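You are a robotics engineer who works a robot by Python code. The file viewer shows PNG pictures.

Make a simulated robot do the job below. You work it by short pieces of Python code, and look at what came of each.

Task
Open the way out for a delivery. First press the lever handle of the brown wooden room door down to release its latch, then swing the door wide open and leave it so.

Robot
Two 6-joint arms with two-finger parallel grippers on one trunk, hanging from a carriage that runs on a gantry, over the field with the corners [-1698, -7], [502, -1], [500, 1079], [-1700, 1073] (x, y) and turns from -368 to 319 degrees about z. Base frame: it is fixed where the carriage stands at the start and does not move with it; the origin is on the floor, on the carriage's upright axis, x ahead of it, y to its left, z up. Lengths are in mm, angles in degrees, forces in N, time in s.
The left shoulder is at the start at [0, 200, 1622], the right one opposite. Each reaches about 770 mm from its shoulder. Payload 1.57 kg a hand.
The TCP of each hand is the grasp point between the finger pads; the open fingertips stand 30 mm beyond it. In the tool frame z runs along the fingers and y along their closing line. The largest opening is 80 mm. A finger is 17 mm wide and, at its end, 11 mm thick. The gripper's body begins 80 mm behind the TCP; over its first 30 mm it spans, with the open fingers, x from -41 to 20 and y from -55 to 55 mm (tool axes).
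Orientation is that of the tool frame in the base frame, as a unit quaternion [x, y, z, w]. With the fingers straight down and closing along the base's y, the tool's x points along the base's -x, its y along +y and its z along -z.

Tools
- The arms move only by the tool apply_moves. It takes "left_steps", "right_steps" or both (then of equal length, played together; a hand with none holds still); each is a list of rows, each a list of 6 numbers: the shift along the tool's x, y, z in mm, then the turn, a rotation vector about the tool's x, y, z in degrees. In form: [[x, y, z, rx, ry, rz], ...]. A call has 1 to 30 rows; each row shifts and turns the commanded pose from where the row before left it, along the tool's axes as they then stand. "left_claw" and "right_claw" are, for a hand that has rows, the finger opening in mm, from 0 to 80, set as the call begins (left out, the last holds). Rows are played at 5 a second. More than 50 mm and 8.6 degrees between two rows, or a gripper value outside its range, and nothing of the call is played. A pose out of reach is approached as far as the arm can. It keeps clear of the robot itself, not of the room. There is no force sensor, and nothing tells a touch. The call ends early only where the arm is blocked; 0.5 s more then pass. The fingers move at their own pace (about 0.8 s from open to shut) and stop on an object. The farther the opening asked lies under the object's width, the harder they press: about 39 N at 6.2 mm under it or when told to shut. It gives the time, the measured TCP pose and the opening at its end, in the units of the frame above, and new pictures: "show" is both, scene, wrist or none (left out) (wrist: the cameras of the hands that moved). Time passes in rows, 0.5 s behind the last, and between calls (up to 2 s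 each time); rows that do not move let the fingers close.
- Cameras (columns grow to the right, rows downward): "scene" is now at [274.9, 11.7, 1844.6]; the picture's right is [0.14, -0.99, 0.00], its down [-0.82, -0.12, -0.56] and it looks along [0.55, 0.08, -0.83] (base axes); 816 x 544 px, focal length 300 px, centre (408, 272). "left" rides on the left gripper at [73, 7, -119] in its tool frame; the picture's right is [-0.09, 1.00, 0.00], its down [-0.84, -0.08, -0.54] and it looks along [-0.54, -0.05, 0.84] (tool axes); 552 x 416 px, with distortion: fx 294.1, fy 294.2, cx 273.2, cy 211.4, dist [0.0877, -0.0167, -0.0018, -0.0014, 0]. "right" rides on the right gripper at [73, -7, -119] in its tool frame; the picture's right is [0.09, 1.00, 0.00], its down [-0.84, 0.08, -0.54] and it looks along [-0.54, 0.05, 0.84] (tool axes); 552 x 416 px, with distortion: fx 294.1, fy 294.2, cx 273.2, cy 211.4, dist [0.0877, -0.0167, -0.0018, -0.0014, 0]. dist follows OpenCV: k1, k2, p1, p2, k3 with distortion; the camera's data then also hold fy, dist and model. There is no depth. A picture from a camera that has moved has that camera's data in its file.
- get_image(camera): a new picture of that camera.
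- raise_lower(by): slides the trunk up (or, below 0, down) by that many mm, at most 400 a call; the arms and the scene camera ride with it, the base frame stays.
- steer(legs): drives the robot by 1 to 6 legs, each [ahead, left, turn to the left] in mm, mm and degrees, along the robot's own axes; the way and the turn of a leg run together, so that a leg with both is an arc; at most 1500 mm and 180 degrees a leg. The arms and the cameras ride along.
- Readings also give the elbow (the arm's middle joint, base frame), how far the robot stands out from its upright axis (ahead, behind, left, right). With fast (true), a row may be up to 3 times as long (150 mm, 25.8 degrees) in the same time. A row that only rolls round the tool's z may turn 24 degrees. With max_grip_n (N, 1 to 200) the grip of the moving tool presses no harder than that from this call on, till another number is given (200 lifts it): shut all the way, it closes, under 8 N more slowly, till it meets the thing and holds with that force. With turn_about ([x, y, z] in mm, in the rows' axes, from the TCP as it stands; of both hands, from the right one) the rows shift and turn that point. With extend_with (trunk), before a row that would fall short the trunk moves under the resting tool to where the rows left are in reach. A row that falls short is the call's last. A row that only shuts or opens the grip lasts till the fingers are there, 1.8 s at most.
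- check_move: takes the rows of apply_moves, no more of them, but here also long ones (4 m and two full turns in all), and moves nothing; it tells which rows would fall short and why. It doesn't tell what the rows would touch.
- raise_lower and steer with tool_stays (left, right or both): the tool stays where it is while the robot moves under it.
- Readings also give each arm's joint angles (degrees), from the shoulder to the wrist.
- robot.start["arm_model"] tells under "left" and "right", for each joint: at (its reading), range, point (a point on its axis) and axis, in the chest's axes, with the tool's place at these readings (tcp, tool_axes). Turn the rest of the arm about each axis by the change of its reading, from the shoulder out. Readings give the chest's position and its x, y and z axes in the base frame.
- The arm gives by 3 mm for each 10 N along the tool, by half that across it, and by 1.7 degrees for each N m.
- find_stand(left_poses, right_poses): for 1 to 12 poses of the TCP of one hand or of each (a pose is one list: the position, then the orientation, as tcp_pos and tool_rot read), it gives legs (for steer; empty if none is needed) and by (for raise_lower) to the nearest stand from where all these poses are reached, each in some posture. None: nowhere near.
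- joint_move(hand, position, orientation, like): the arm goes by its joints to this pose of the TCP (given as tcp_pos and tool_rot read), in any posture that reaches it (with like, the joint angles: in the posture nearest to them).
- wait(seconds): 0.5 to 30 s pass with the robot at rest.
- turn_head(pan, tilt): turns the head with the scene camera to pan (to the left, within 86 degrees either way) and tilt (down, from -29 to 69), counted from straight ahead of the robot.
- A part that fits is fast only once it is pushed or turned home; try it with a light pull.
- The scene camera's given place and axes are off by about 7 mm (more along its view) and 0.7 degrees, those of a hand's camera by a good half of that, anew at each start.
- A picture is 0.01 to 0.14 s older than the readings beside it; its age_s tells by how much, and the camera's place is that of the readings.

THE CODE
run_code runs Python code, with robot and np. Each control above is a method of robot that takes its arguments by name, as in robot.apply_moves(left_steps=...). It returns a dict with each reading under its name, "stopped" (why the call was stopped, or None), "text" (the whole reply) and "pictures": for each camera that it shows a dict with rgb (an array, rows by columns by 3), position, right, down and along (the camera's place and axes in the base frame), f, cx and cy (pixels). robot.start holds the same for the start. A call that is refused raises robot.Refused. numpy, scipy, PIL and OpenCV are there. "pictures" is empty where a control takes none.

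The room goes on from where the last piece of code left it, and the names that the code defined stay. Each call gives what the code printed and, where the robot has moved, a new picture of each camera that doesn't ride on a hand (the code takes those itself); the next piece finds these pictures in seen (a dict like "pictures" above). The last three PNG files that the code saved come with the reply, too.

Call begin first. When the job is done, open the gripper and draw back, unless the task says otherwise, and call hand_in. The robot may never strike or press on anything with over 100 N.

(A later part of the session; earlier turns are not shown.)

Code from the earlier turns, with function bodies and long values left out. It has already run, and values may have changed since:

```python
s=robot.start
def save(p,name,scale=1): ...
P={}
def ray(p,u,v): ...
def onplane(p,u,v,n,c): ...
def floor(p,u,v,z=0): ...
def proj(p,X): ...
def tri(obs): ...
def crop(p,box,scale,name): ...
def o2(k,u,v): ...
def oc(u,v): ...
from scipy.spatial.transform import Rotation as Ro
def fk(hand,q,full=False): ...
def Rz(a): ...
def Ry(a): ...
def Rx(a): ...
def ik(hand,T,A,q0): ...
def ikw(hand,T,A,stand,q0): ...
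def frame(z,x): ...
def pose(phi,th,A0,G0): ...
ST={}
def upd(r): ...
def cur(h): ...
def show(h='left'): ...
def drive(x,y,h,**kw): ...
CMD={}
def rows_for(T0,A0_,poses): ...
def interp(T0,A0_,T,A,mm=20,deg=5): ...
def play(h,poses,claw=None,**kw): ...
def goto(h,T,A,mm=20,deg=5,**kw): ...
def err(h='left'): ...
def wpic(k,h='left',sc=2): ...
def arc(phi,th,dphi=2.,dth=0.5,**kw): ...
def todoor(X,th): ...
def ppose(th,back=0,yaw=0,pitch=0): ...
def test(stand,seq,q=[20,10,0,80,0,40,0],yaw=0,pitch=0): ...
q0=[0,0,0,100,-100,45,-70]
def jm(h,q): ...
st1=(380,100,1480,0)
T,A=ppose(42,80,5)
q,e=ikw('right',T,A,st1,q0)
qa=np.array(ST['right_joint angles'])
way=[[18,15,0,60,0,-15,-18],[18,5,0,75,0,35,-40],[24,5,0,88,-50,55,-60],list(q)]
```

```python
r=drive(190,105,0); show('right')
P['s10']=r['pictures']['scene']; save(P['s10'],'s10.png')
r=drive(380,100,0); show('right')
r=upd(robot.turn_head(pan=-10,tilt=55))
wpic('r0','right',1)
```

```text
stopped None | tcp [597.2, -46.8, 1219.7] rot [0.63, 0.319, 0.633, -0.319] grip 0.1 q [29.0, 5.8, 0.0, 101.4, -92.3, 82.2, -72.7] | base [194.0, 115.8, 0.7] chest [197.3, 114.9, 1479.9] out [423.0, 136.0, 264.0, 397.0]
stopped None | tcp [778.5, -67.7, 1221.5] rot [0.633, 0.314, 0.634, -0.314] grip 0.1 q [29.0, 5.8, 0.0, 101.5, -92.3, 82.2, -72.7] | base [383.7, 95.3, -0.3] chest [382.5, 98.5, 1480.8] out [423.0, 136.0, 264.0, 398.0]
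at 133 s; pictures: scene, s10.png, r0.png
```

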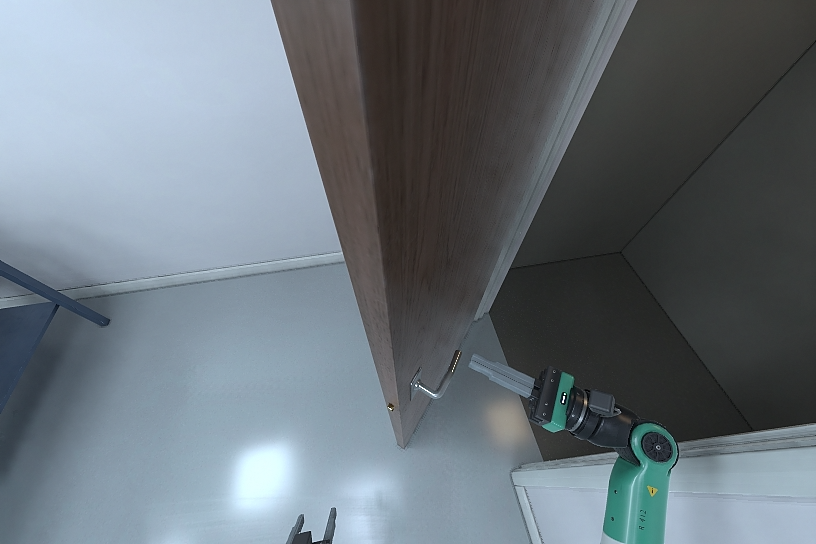

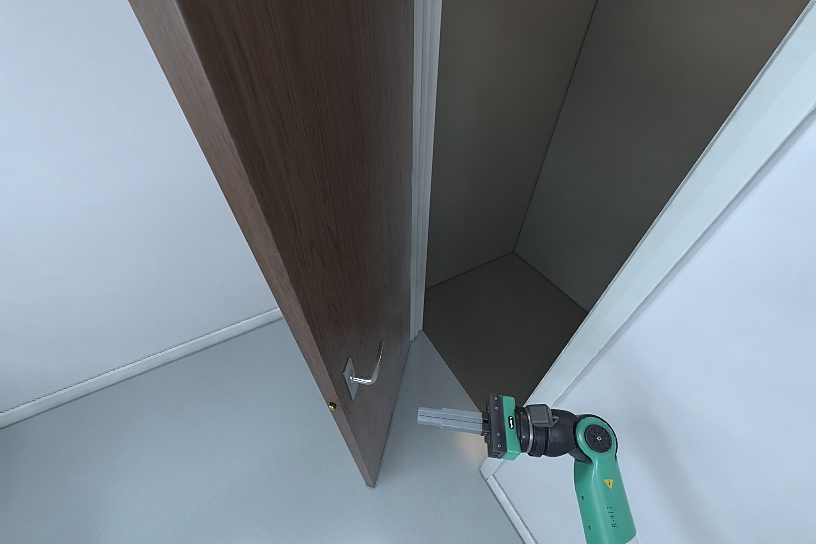

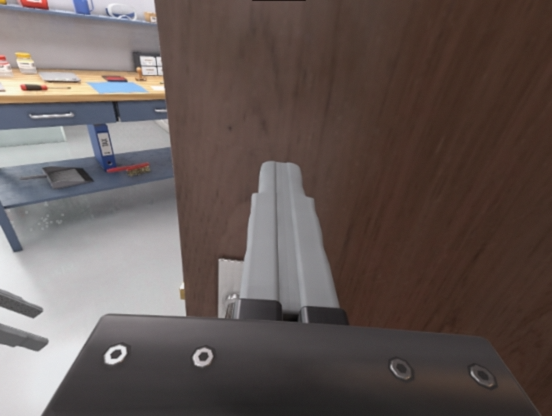

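```python
CMD.clear()
def push(t0,t1,yaw0,yaw1,d=0.4):
    n=int(np.ceil((t1-t0)/d))
    r=play('right',[ppose(t0+(t1-t0)*i/n,0,yaw0+(yaw1-yaw0)*i/n) for i in range(1,n+1)])
    if 'right' not in CMD: return None
    e,er=err('right'); e=CMD['right'][1].T@e
    print('th',t1,'err tool',e,er,'q',ST['right_joint angles']); return e
goto('right',*ppose(42,20,5),mm=10); print(err('right'))
goto('right',*ppose(42,0,5),mm=2.5); print(err('right'))
for a,b,y0,y1 in [(42,44,5,5),(44,50,5,7),(50,56,7,12)]:
    e=push(a,b,y0,y1)
    if e is None or np.abs(e).max()>8: break
wpic('r1','right',1)
```

```text
(array([0.5, 0.1, 0.1]), array([ 0. , -0.3, -0.3]))
(array([-0.7, -1.3, -0.3]), array([ 0.1, -0.1, -0.4]))
th 44 err tool [-0.1 -0.8 -1.5] [-0.  -0.2  0.2] q [10.5, 10.6, 0.0, 95.1, -98.1, 62.9, -72.6]
th 50 err tool [-1.3  0.4 -1.6] [ 0.  -0.1  0. ] q [-0.9, 16.6, 0.0, 86.4, -101.9, 47.8, -72.5]
th 56 err tool [ 0.7 -0.3 -1. ] [ 0.1 -0.1 -0.2] q [-8.1, 28.1, 0.0, 67.9, -97.5, 38.2, -80.5]
at 145 s; pictures: scene, r1.png
```

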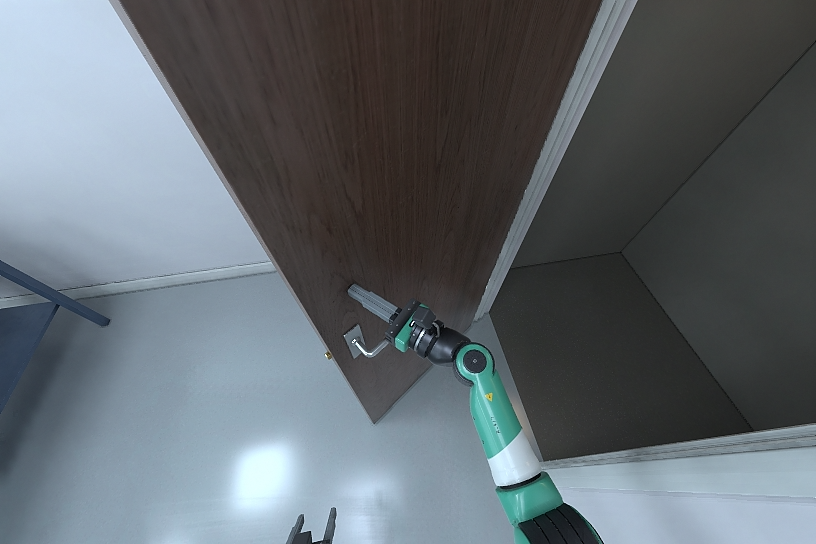

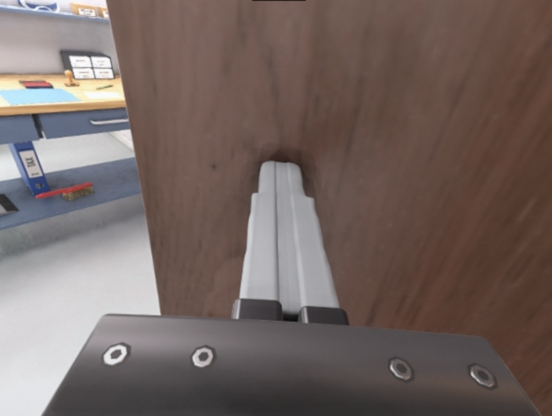

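```python
goto('right',*ppose(56,25,15),mm=10)
r=drive(485,220,0,tool_stays='right'); show('right')
r=upd(robot.raise_lower(by=-30,tool_stays='right')); CMD.clear()
goto('right',*ppose(56,12,15),mm=6); print(err('right'))
goto('right',*ppose(56,0,15),mm=2.5); print(err('right'))
for a,b,y0,y1 in [(56,61,15,15),(61,66,15,17),(66,71,17,20)]:
    e=push(a,b,y0,y1)
    if e is None or np.abs(e).max()>8: break
wpic('r2','right',1)
```

```text
stopped None | tcp [925.4, 97.3, 1221.6] rot [0.644, 0.291, 0.645, -0.291] grip 0.1 q [16.7, 7.2, 0.0, 99.6, -97.3, 66.8, -71.7] | base [487.7, 216.0, -0.3] chest [484.8, 217.5, 1479.5] out [468.0, 136.0, 263.0, 342.0]
(array([-2.3, -0.8, -1.6]), array([ 0.1, -0.1,  0.1]))
(array([-1.4, -0.4, -2. ]), array([ 0. , -0.1,  0.3]))
th 61 err tool [-2.  -1.3 -0.4] [0.  0.  0.2] q [3.2, 16.3, 0.0, 93.7, -107.1, 50.9, -64.0]
th 66 err tool [-1.  -0.6  0.3] [-0.  -0.1  0.3] q [-3.0, 24.9, 0.0, 80.2, -107.9, 41.0, -66.8]
th 71 err tool [-1.7 -0.8  0.7] [ 0.  -0.3  0.4] q [-6.9, 36.7, 0.0, 59.2, -98.6, 33.2, -79.8]
at 163 s; pictures: scene, r2.png
```

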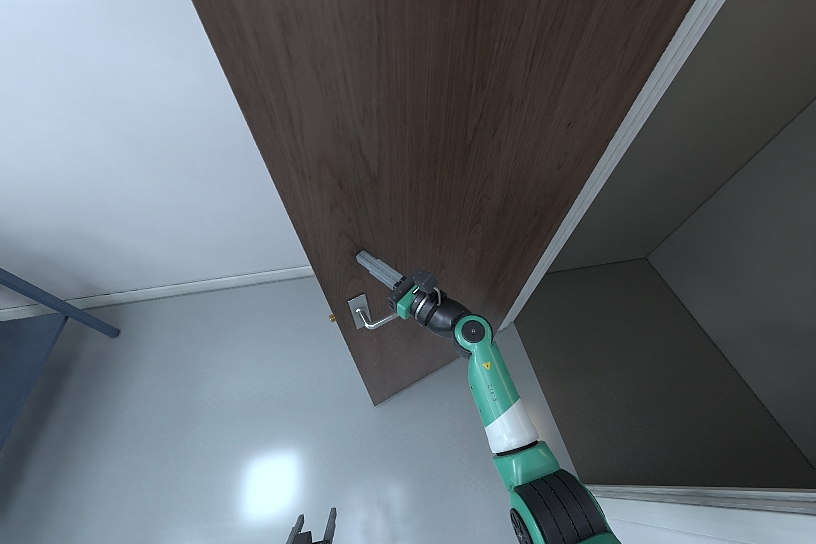

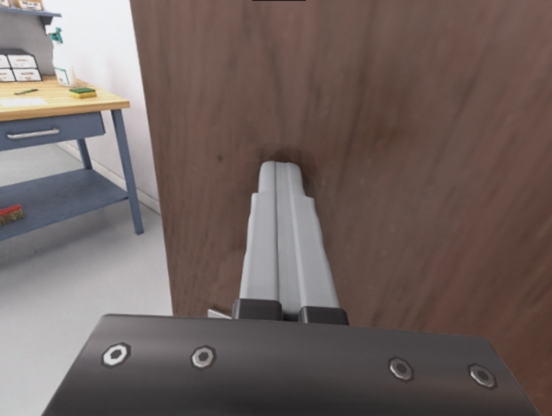

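```python
goto('right',*ppose(71,25,20),mm=10)
r=drive(485,370,0,tool_stays='right'); show('right')
r=upd(robot.steer(legs=[[0,0,52]],tool_stays='right')); show('right')
r=upd(robot.raise_lower(by=-60,tool_stays='right')); CMD.clear(); show('right')
r=upd(robot.turn_head(pan=-58,tilt=50))
x,y,h=ST['robot x, y, heading']
test((x,y,ST['chest position'][2],h),[(71,0),(80,0),(86,0),(90,0),(92,0)],q=ST['right_joint angles'],yaw=20)
goto('right',*ppose(71,12,20),mm=6); print(err('right'))
goto('right',*ppose(71,0,20),mm=2.5); print(err('right'))
for a,b in [(71,76),(76,80),(80,82),(82,84)]:
    e=push(a,b,20,20)
    if e is None or np.abs(e).max()>6: break
```

```text
stopped None | tcp [1076.4, 204.3, 1219.2] rot [0.665, 0.237, 0.667, -0.237] grip 0.1 q [14.7, 33.9, 0.0, 64.4, -95.8, 54.4, -80.0] | base [484.1, 369.2, 0.1] chest [481.5, 371.8, 1449.6] out [624.0, 136.0, 263.0, 363.0]
stopped None | tcp [1075.5, 201.4, 1217.4] rot [0.666, 0.238, 0.667, -0.236] grip 0.1 q [87.4, 11.5, 0.0, 100.9, -95.9, 76.1, -67.1] | base [478.3, 370.1, 51.7] chest [481.5, 371.8, 1449.6] out [298.0, 137.0, 264.0, 594.0]
stopped None | tcp [1075.6, 200.9, 1217.6] rot [0.666, 0.238, 0.666, -0.236] grip 0.1 q [87.5, 15.4, 0.0, 110.0, -98.9, 77.8, -53.8] | base [478.3, 370.1, 51.7] chest [480.7, 371.7, 1393.4] out [298.0, 135.0, 264.0, 594.0]
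(478.3, 370.1, 1393.4, 51.7) 20 0
   71 0 [  83.    18.3  105.7 -101.3   73.8  -54.4] 0.0 T [1100.6  211.4 1220. ] wrist [ 925.7   69.8 1220. ] elbow [ 743.1  180.7 1116.2]
   80 0 [  68.1   26.5   92.  -114.4   52.7  -53.2] 0.0 T [1201.4  249.5 1220. ] wrist [1006.5  137.  1220. ] elbow [ 793.   199.8 1137.1]
   86 0 [  61.2   36.    74.7 -118.1   38.7  -55.6] 0.0 T [1271.4  265.9 1220. ] wrist [1065.8  174.4 1220. ] elbow [ 837.2  212.5 1168.1]
   90 0 [  57.8   45.1   56.9 -113.1   28.6  -64.1] 0.0 T [1318.8  272.7 1220. ] wrist [1107.4  195.8 1220. ] elbow [ 871.8  221.  1203.4]
   92 0 [  56.5   51.7   43.6 -102.3   23.3  -76.7] 0.0 T [1342.7  274.9 1220. ] wrist [1128.7  205.4 1220. ] elbow [ 892.3  225.  1231.7]
(array([ 0.4, -0.8,  2.1]), array([-0.1, -0.1,  0.1]))
(array([-1.6, -1. ,  2.4]), array([-0.2, -0.2,  0.2]))
th 76 err tool [ 1.8  0.7 -0.2] [-0.1 -0.1  0.2] q [74.4, 21.7, 0.0, 100.6, -109.1, 62.5, -53.3]
th 80 err tool [ 1.6 -0.2  0.6] [-0.1  0.2  0.1] q [68.4, 26.2, 0.0, 93.1, -114.8, 53.7, -52.3]
th 82 err tool [1.5 0.7 0.3] [-0.1  0.2  0.2] q [65.8, 29.1, 0.0, 88.0, -116.7, 49.0, -52.7]
th 84 err tool [ 2.5 -0.8  0.8] [-0.   0.2 -0. ] q [63.5, 32.1, 0.0, 82.8, -118.5, 44.5, -52.8]
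at 189 s; pictures: scene
```

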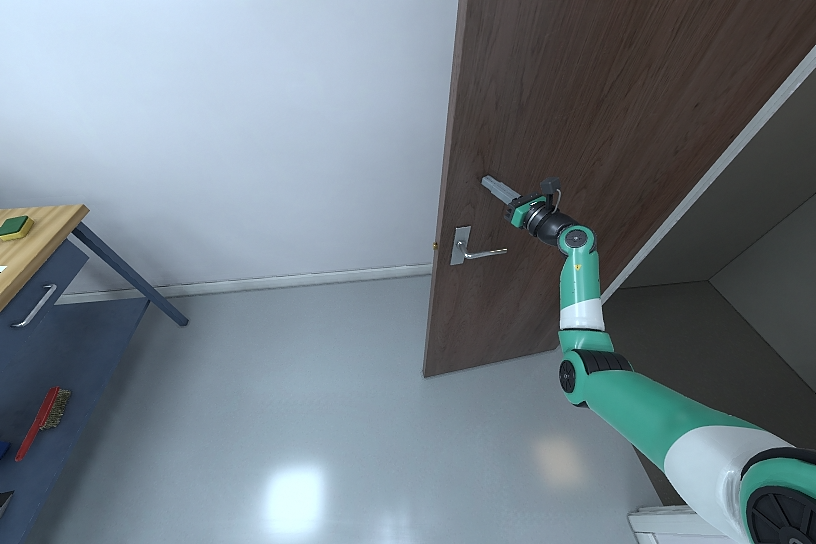

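```python
th=84
while th<90.9:
    e=push(th,th+0.7,20,20,d=0.25); th+=0.7
    if e is None or e[2]<-4: break
goto('right',*ppose(th,40,20),mm=8)
goto('right',*ppose(th,200,25),mm=20); show('right')
r=upd(robot.wait(seconds=3))
r=robot.get_image(camera='scene'); P['s11']=r['pictures']['scene']; save(P['s11'],'s11.png',2)
```

```text
th 84.7 err tool [2.1 1.7 1.4] [0.1 0.1 0.4] q [62.8, 33.4, 0.0, 80.1, -118.2, 42.9, -53.8]
th 85.4 err tool [ 1.6 -0.2  1.1] [-0.   0.2  0.1] q [61.9, 34.7, 0.0, 78.0, -119.0, 41.0, -53.7]
th 86.10000000000001 err tool [1.8 2.5 0.8] [-0.   0.1  0.1] q [61.4, 35.9, 0.0, 75.5, -118.5, 39.4, -55.0]
th 86.80000000000001 err tool [ 2.2  0.3 -0.7] [0.1 0.1 0.4] q [60.9, 37.2, 0.0, 73.1, -118.2, 38.1, -55.7]
th 87.50000000000001 err tool [ 0.9  1.1 -0.3] [0.  0.  0.2] q [60.0, 38.5, 0.0, 70.3, -118.2, 35.9, -56.5]
th 88.20000000000002 err tool [ 2.3  0.7 -0.1] [-0.   0.2  0.4] q [59.5, 40.2, 0.0, 67.0, -117.1, 34.3, -58.3]
th 88.90000000000002 err tool [ 0.7 -0.3 -0.9] [-0.  -0.   0.1] q [58.8, 41.6, 0.0, 64.2, -116.7, 32.2, -59.2]
th 89.60000000000002 err tool [ 0.4  0.5 -0.2] [0.  0.  0.1] q [58.5, 43.6, 0.0, 60.4, -114.8, 30.7, -61.7]
th 90.30000000000003 err tool [ 1.   0.4 -0.4] [0.1 0.1 0.1] q [57.8, 45.3, 0.0, 57.0, -113.7, 28.5, -63.5]
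th 91.00000000000003 err tool [1.2 0.6 1.1] [0.1 0.  0.5] q [57.3, 47.5, 0.0, 52.7, -110.8, 26.8, -66.9]
stopped None | tcp [1131.7, 272.5, 1220.8] rot [0.69, 0.148, 0.692, -0.15] grip 0.1 q [64.7, 11.1, 0.0, 116.9, -128.6, 51.1, -37.9] | base [478.3, 370.1, 51.7] chest [480.7, 371.7, 1393.4] out [358.0, 135.0, 264.0, 594.0]
at 205 s; pictures: scene, s11.png
```

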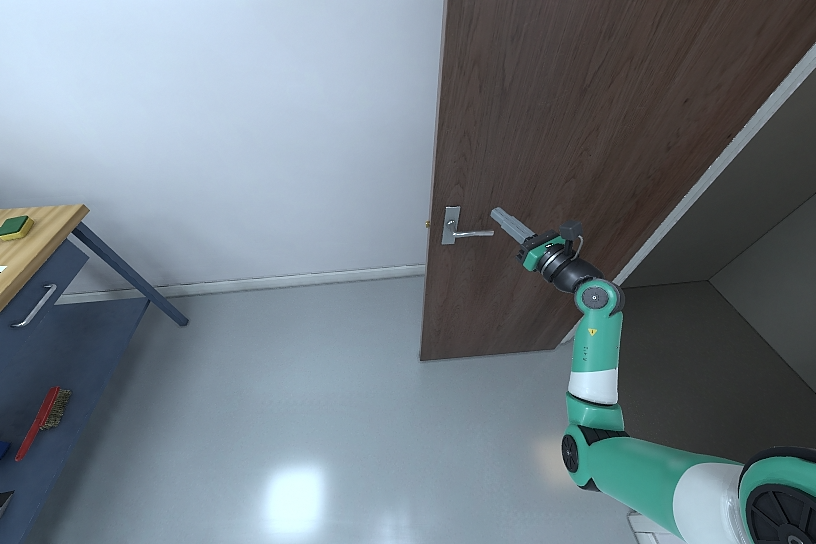

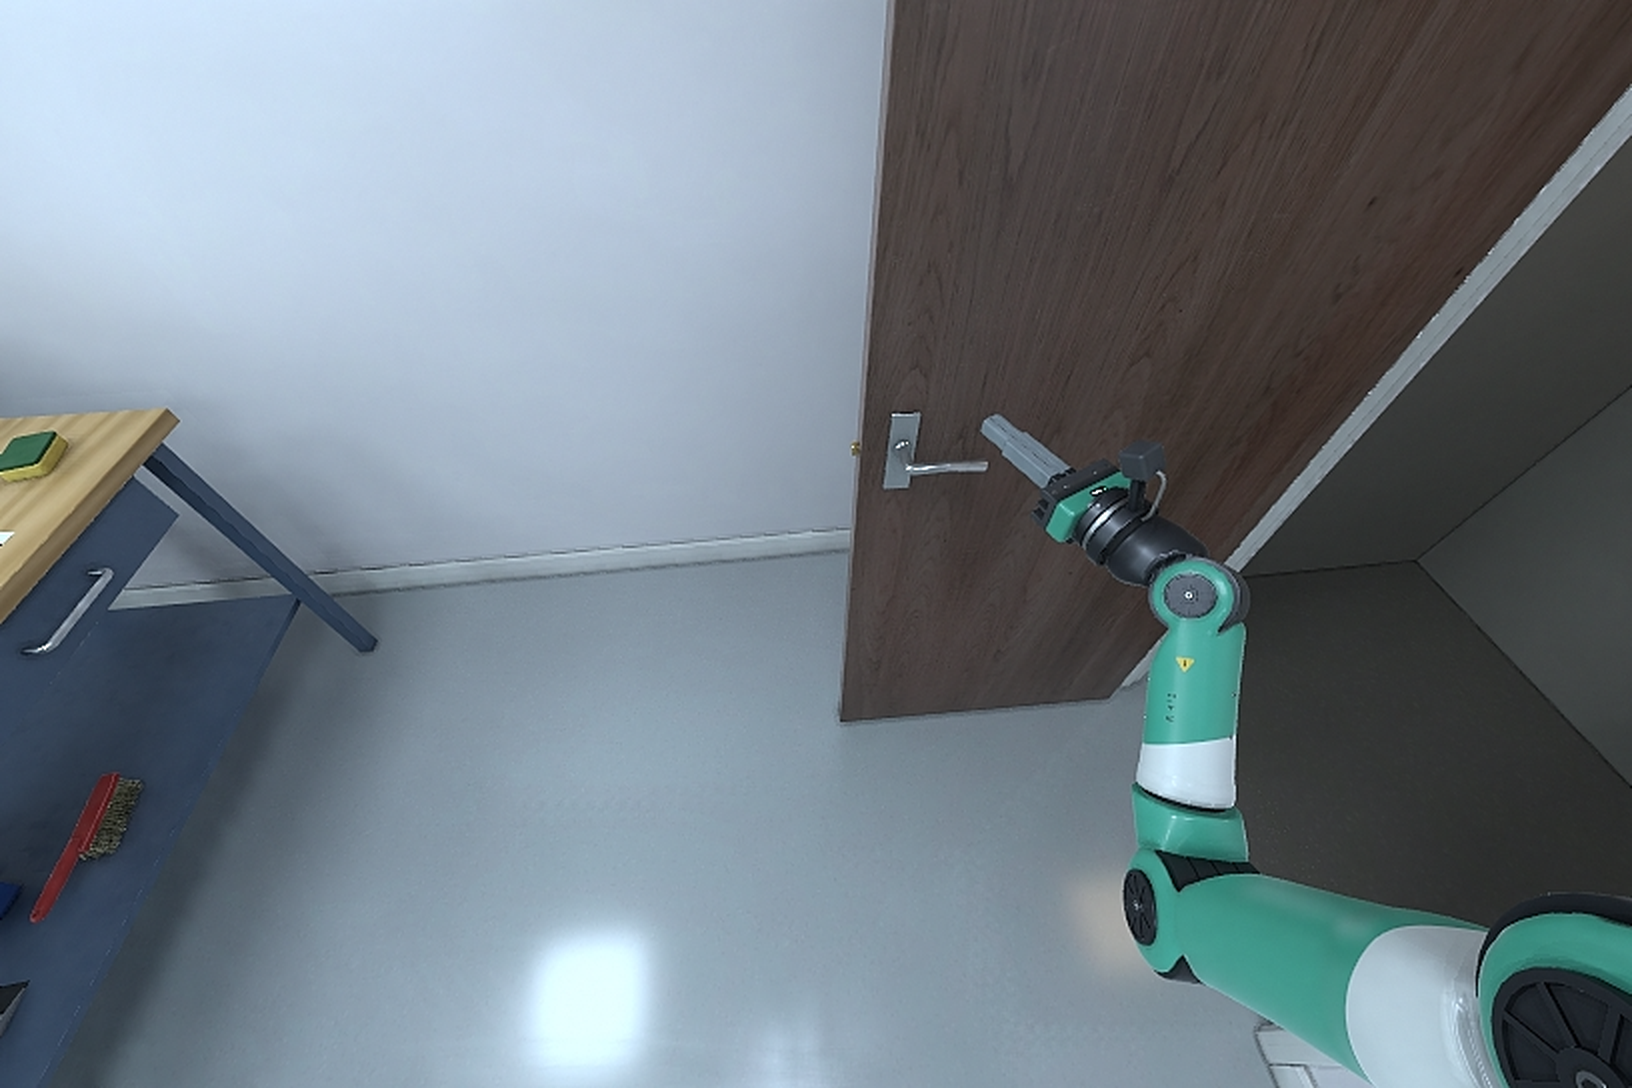

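```python
a=floor(*o2('s11',840,721),z=8); b=floor(*o2('s11',1110,698),z=8)
print(a,b,np.degrees(np.arctan2(a[1]-b[1],-(a[0]-b[0]))))
play('right',[CMD['right']]*4,claw=80)
x,y,h=ST['robot x, y, heading']
r=drive(-350,450,h); CMD.clear(); show('right')
r=upd(robot.raise_lower(by=200))
r=upd(robot.turn_head(pan=-72,tilt=28))
r=upd(robot.wait(seconds=15))
r=robot.get_image(camera='scene'); P['s12']=r['pictures']['scene']; save(P['s12'],'s12.png',2)
print(proj(P['s12'],a)*2,proj(P['s12'],b)*2, ST['left_grip_width'],ST['right_grip_width'])
```

```text
[1381.6  374.1    8. ] [1363.  -411.6    8. ] 91.3516909354804
stopped None | tcp [299.8, 366.3, 1221.5] rot [0.69, 0.148, 0.692, -0.15] grip 79.8 q [64.7, 11.2, 0.0, 116.8, -128.6, 51.1, -37.9] | base [-355.3, 462.1, 51.9] chest [-352.2, 462.6, 1392.6] out [377.0, 135.0, 264.0, 631.0]
[726.6 798.7] [919.7 745.4] 59.8 79.8
at 231 s; pictures: scene, s12.png
```

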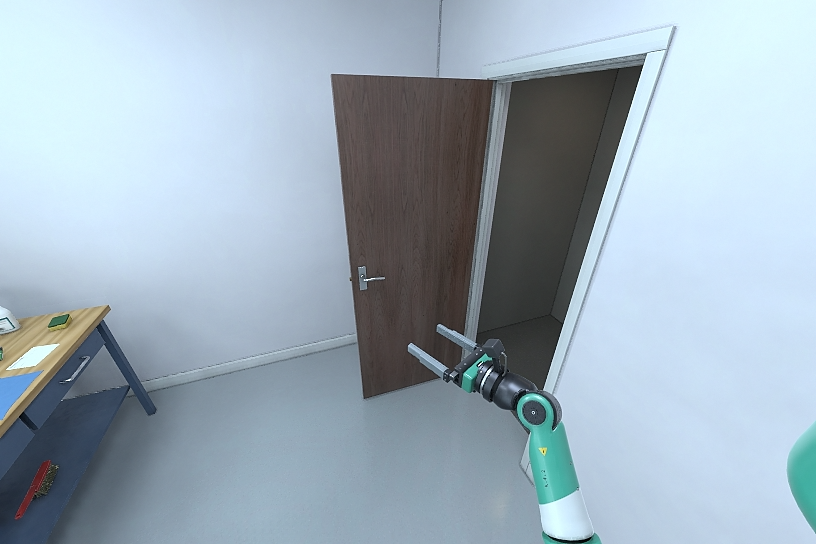

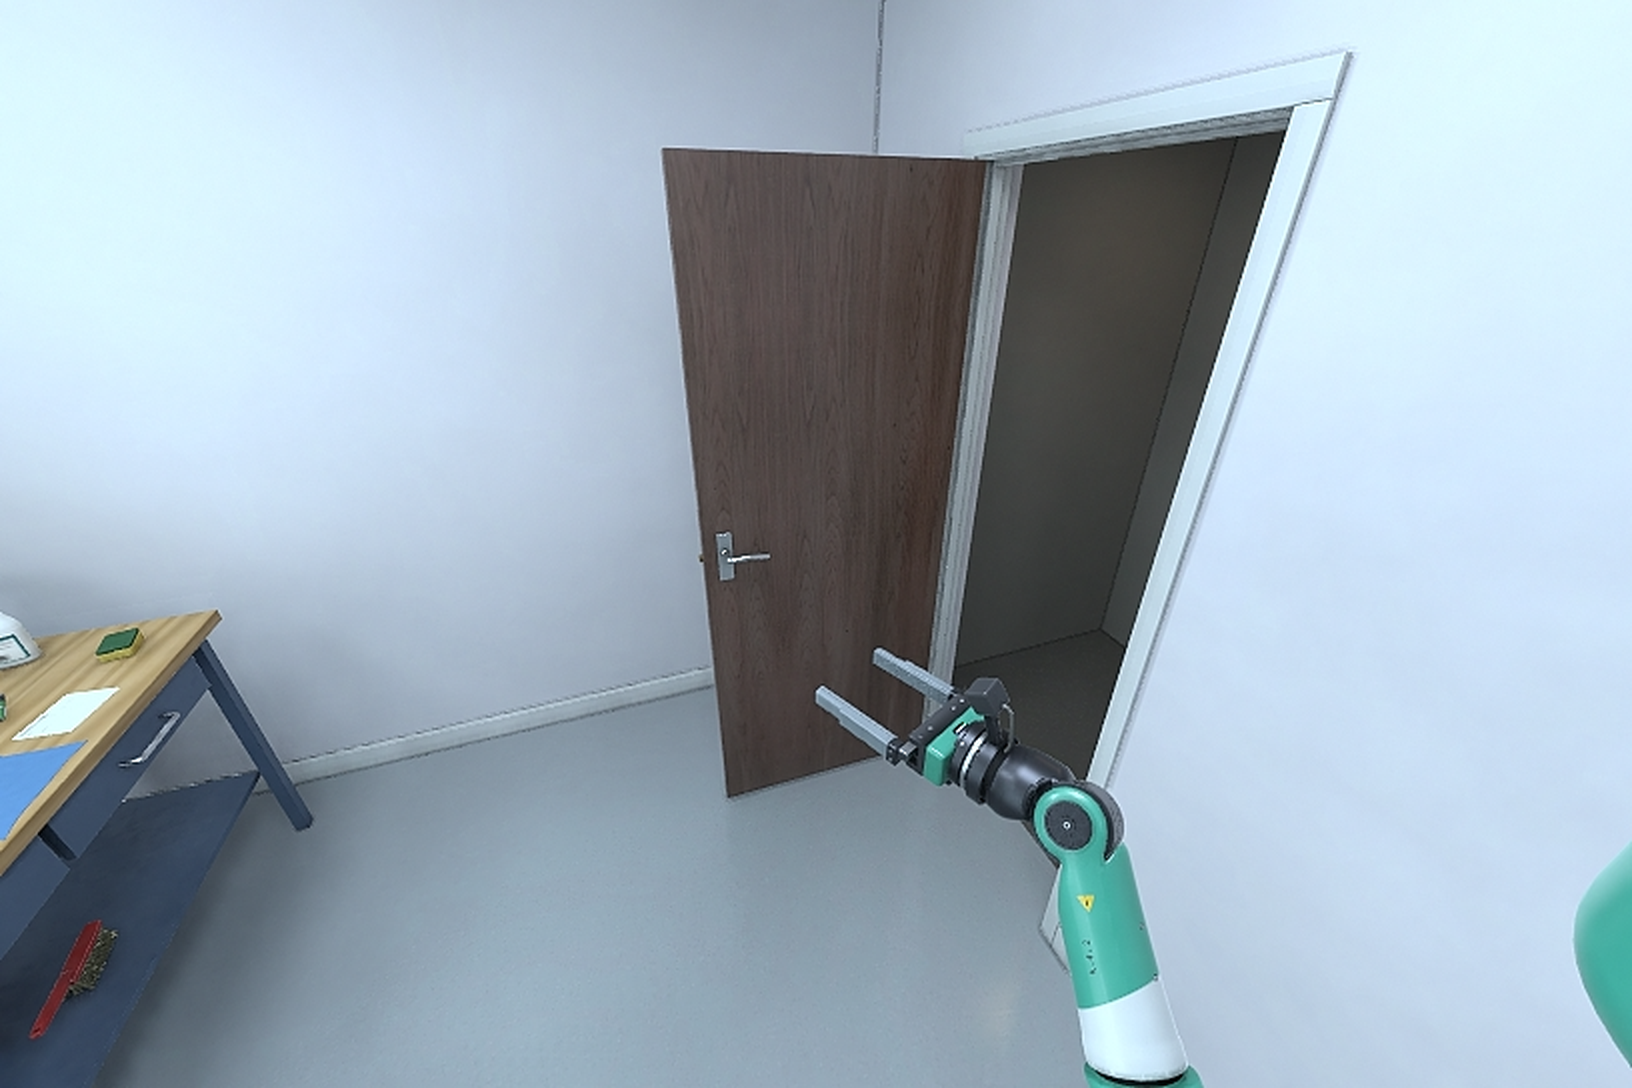

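Request:
hand_in()

```text
Handed in.
```

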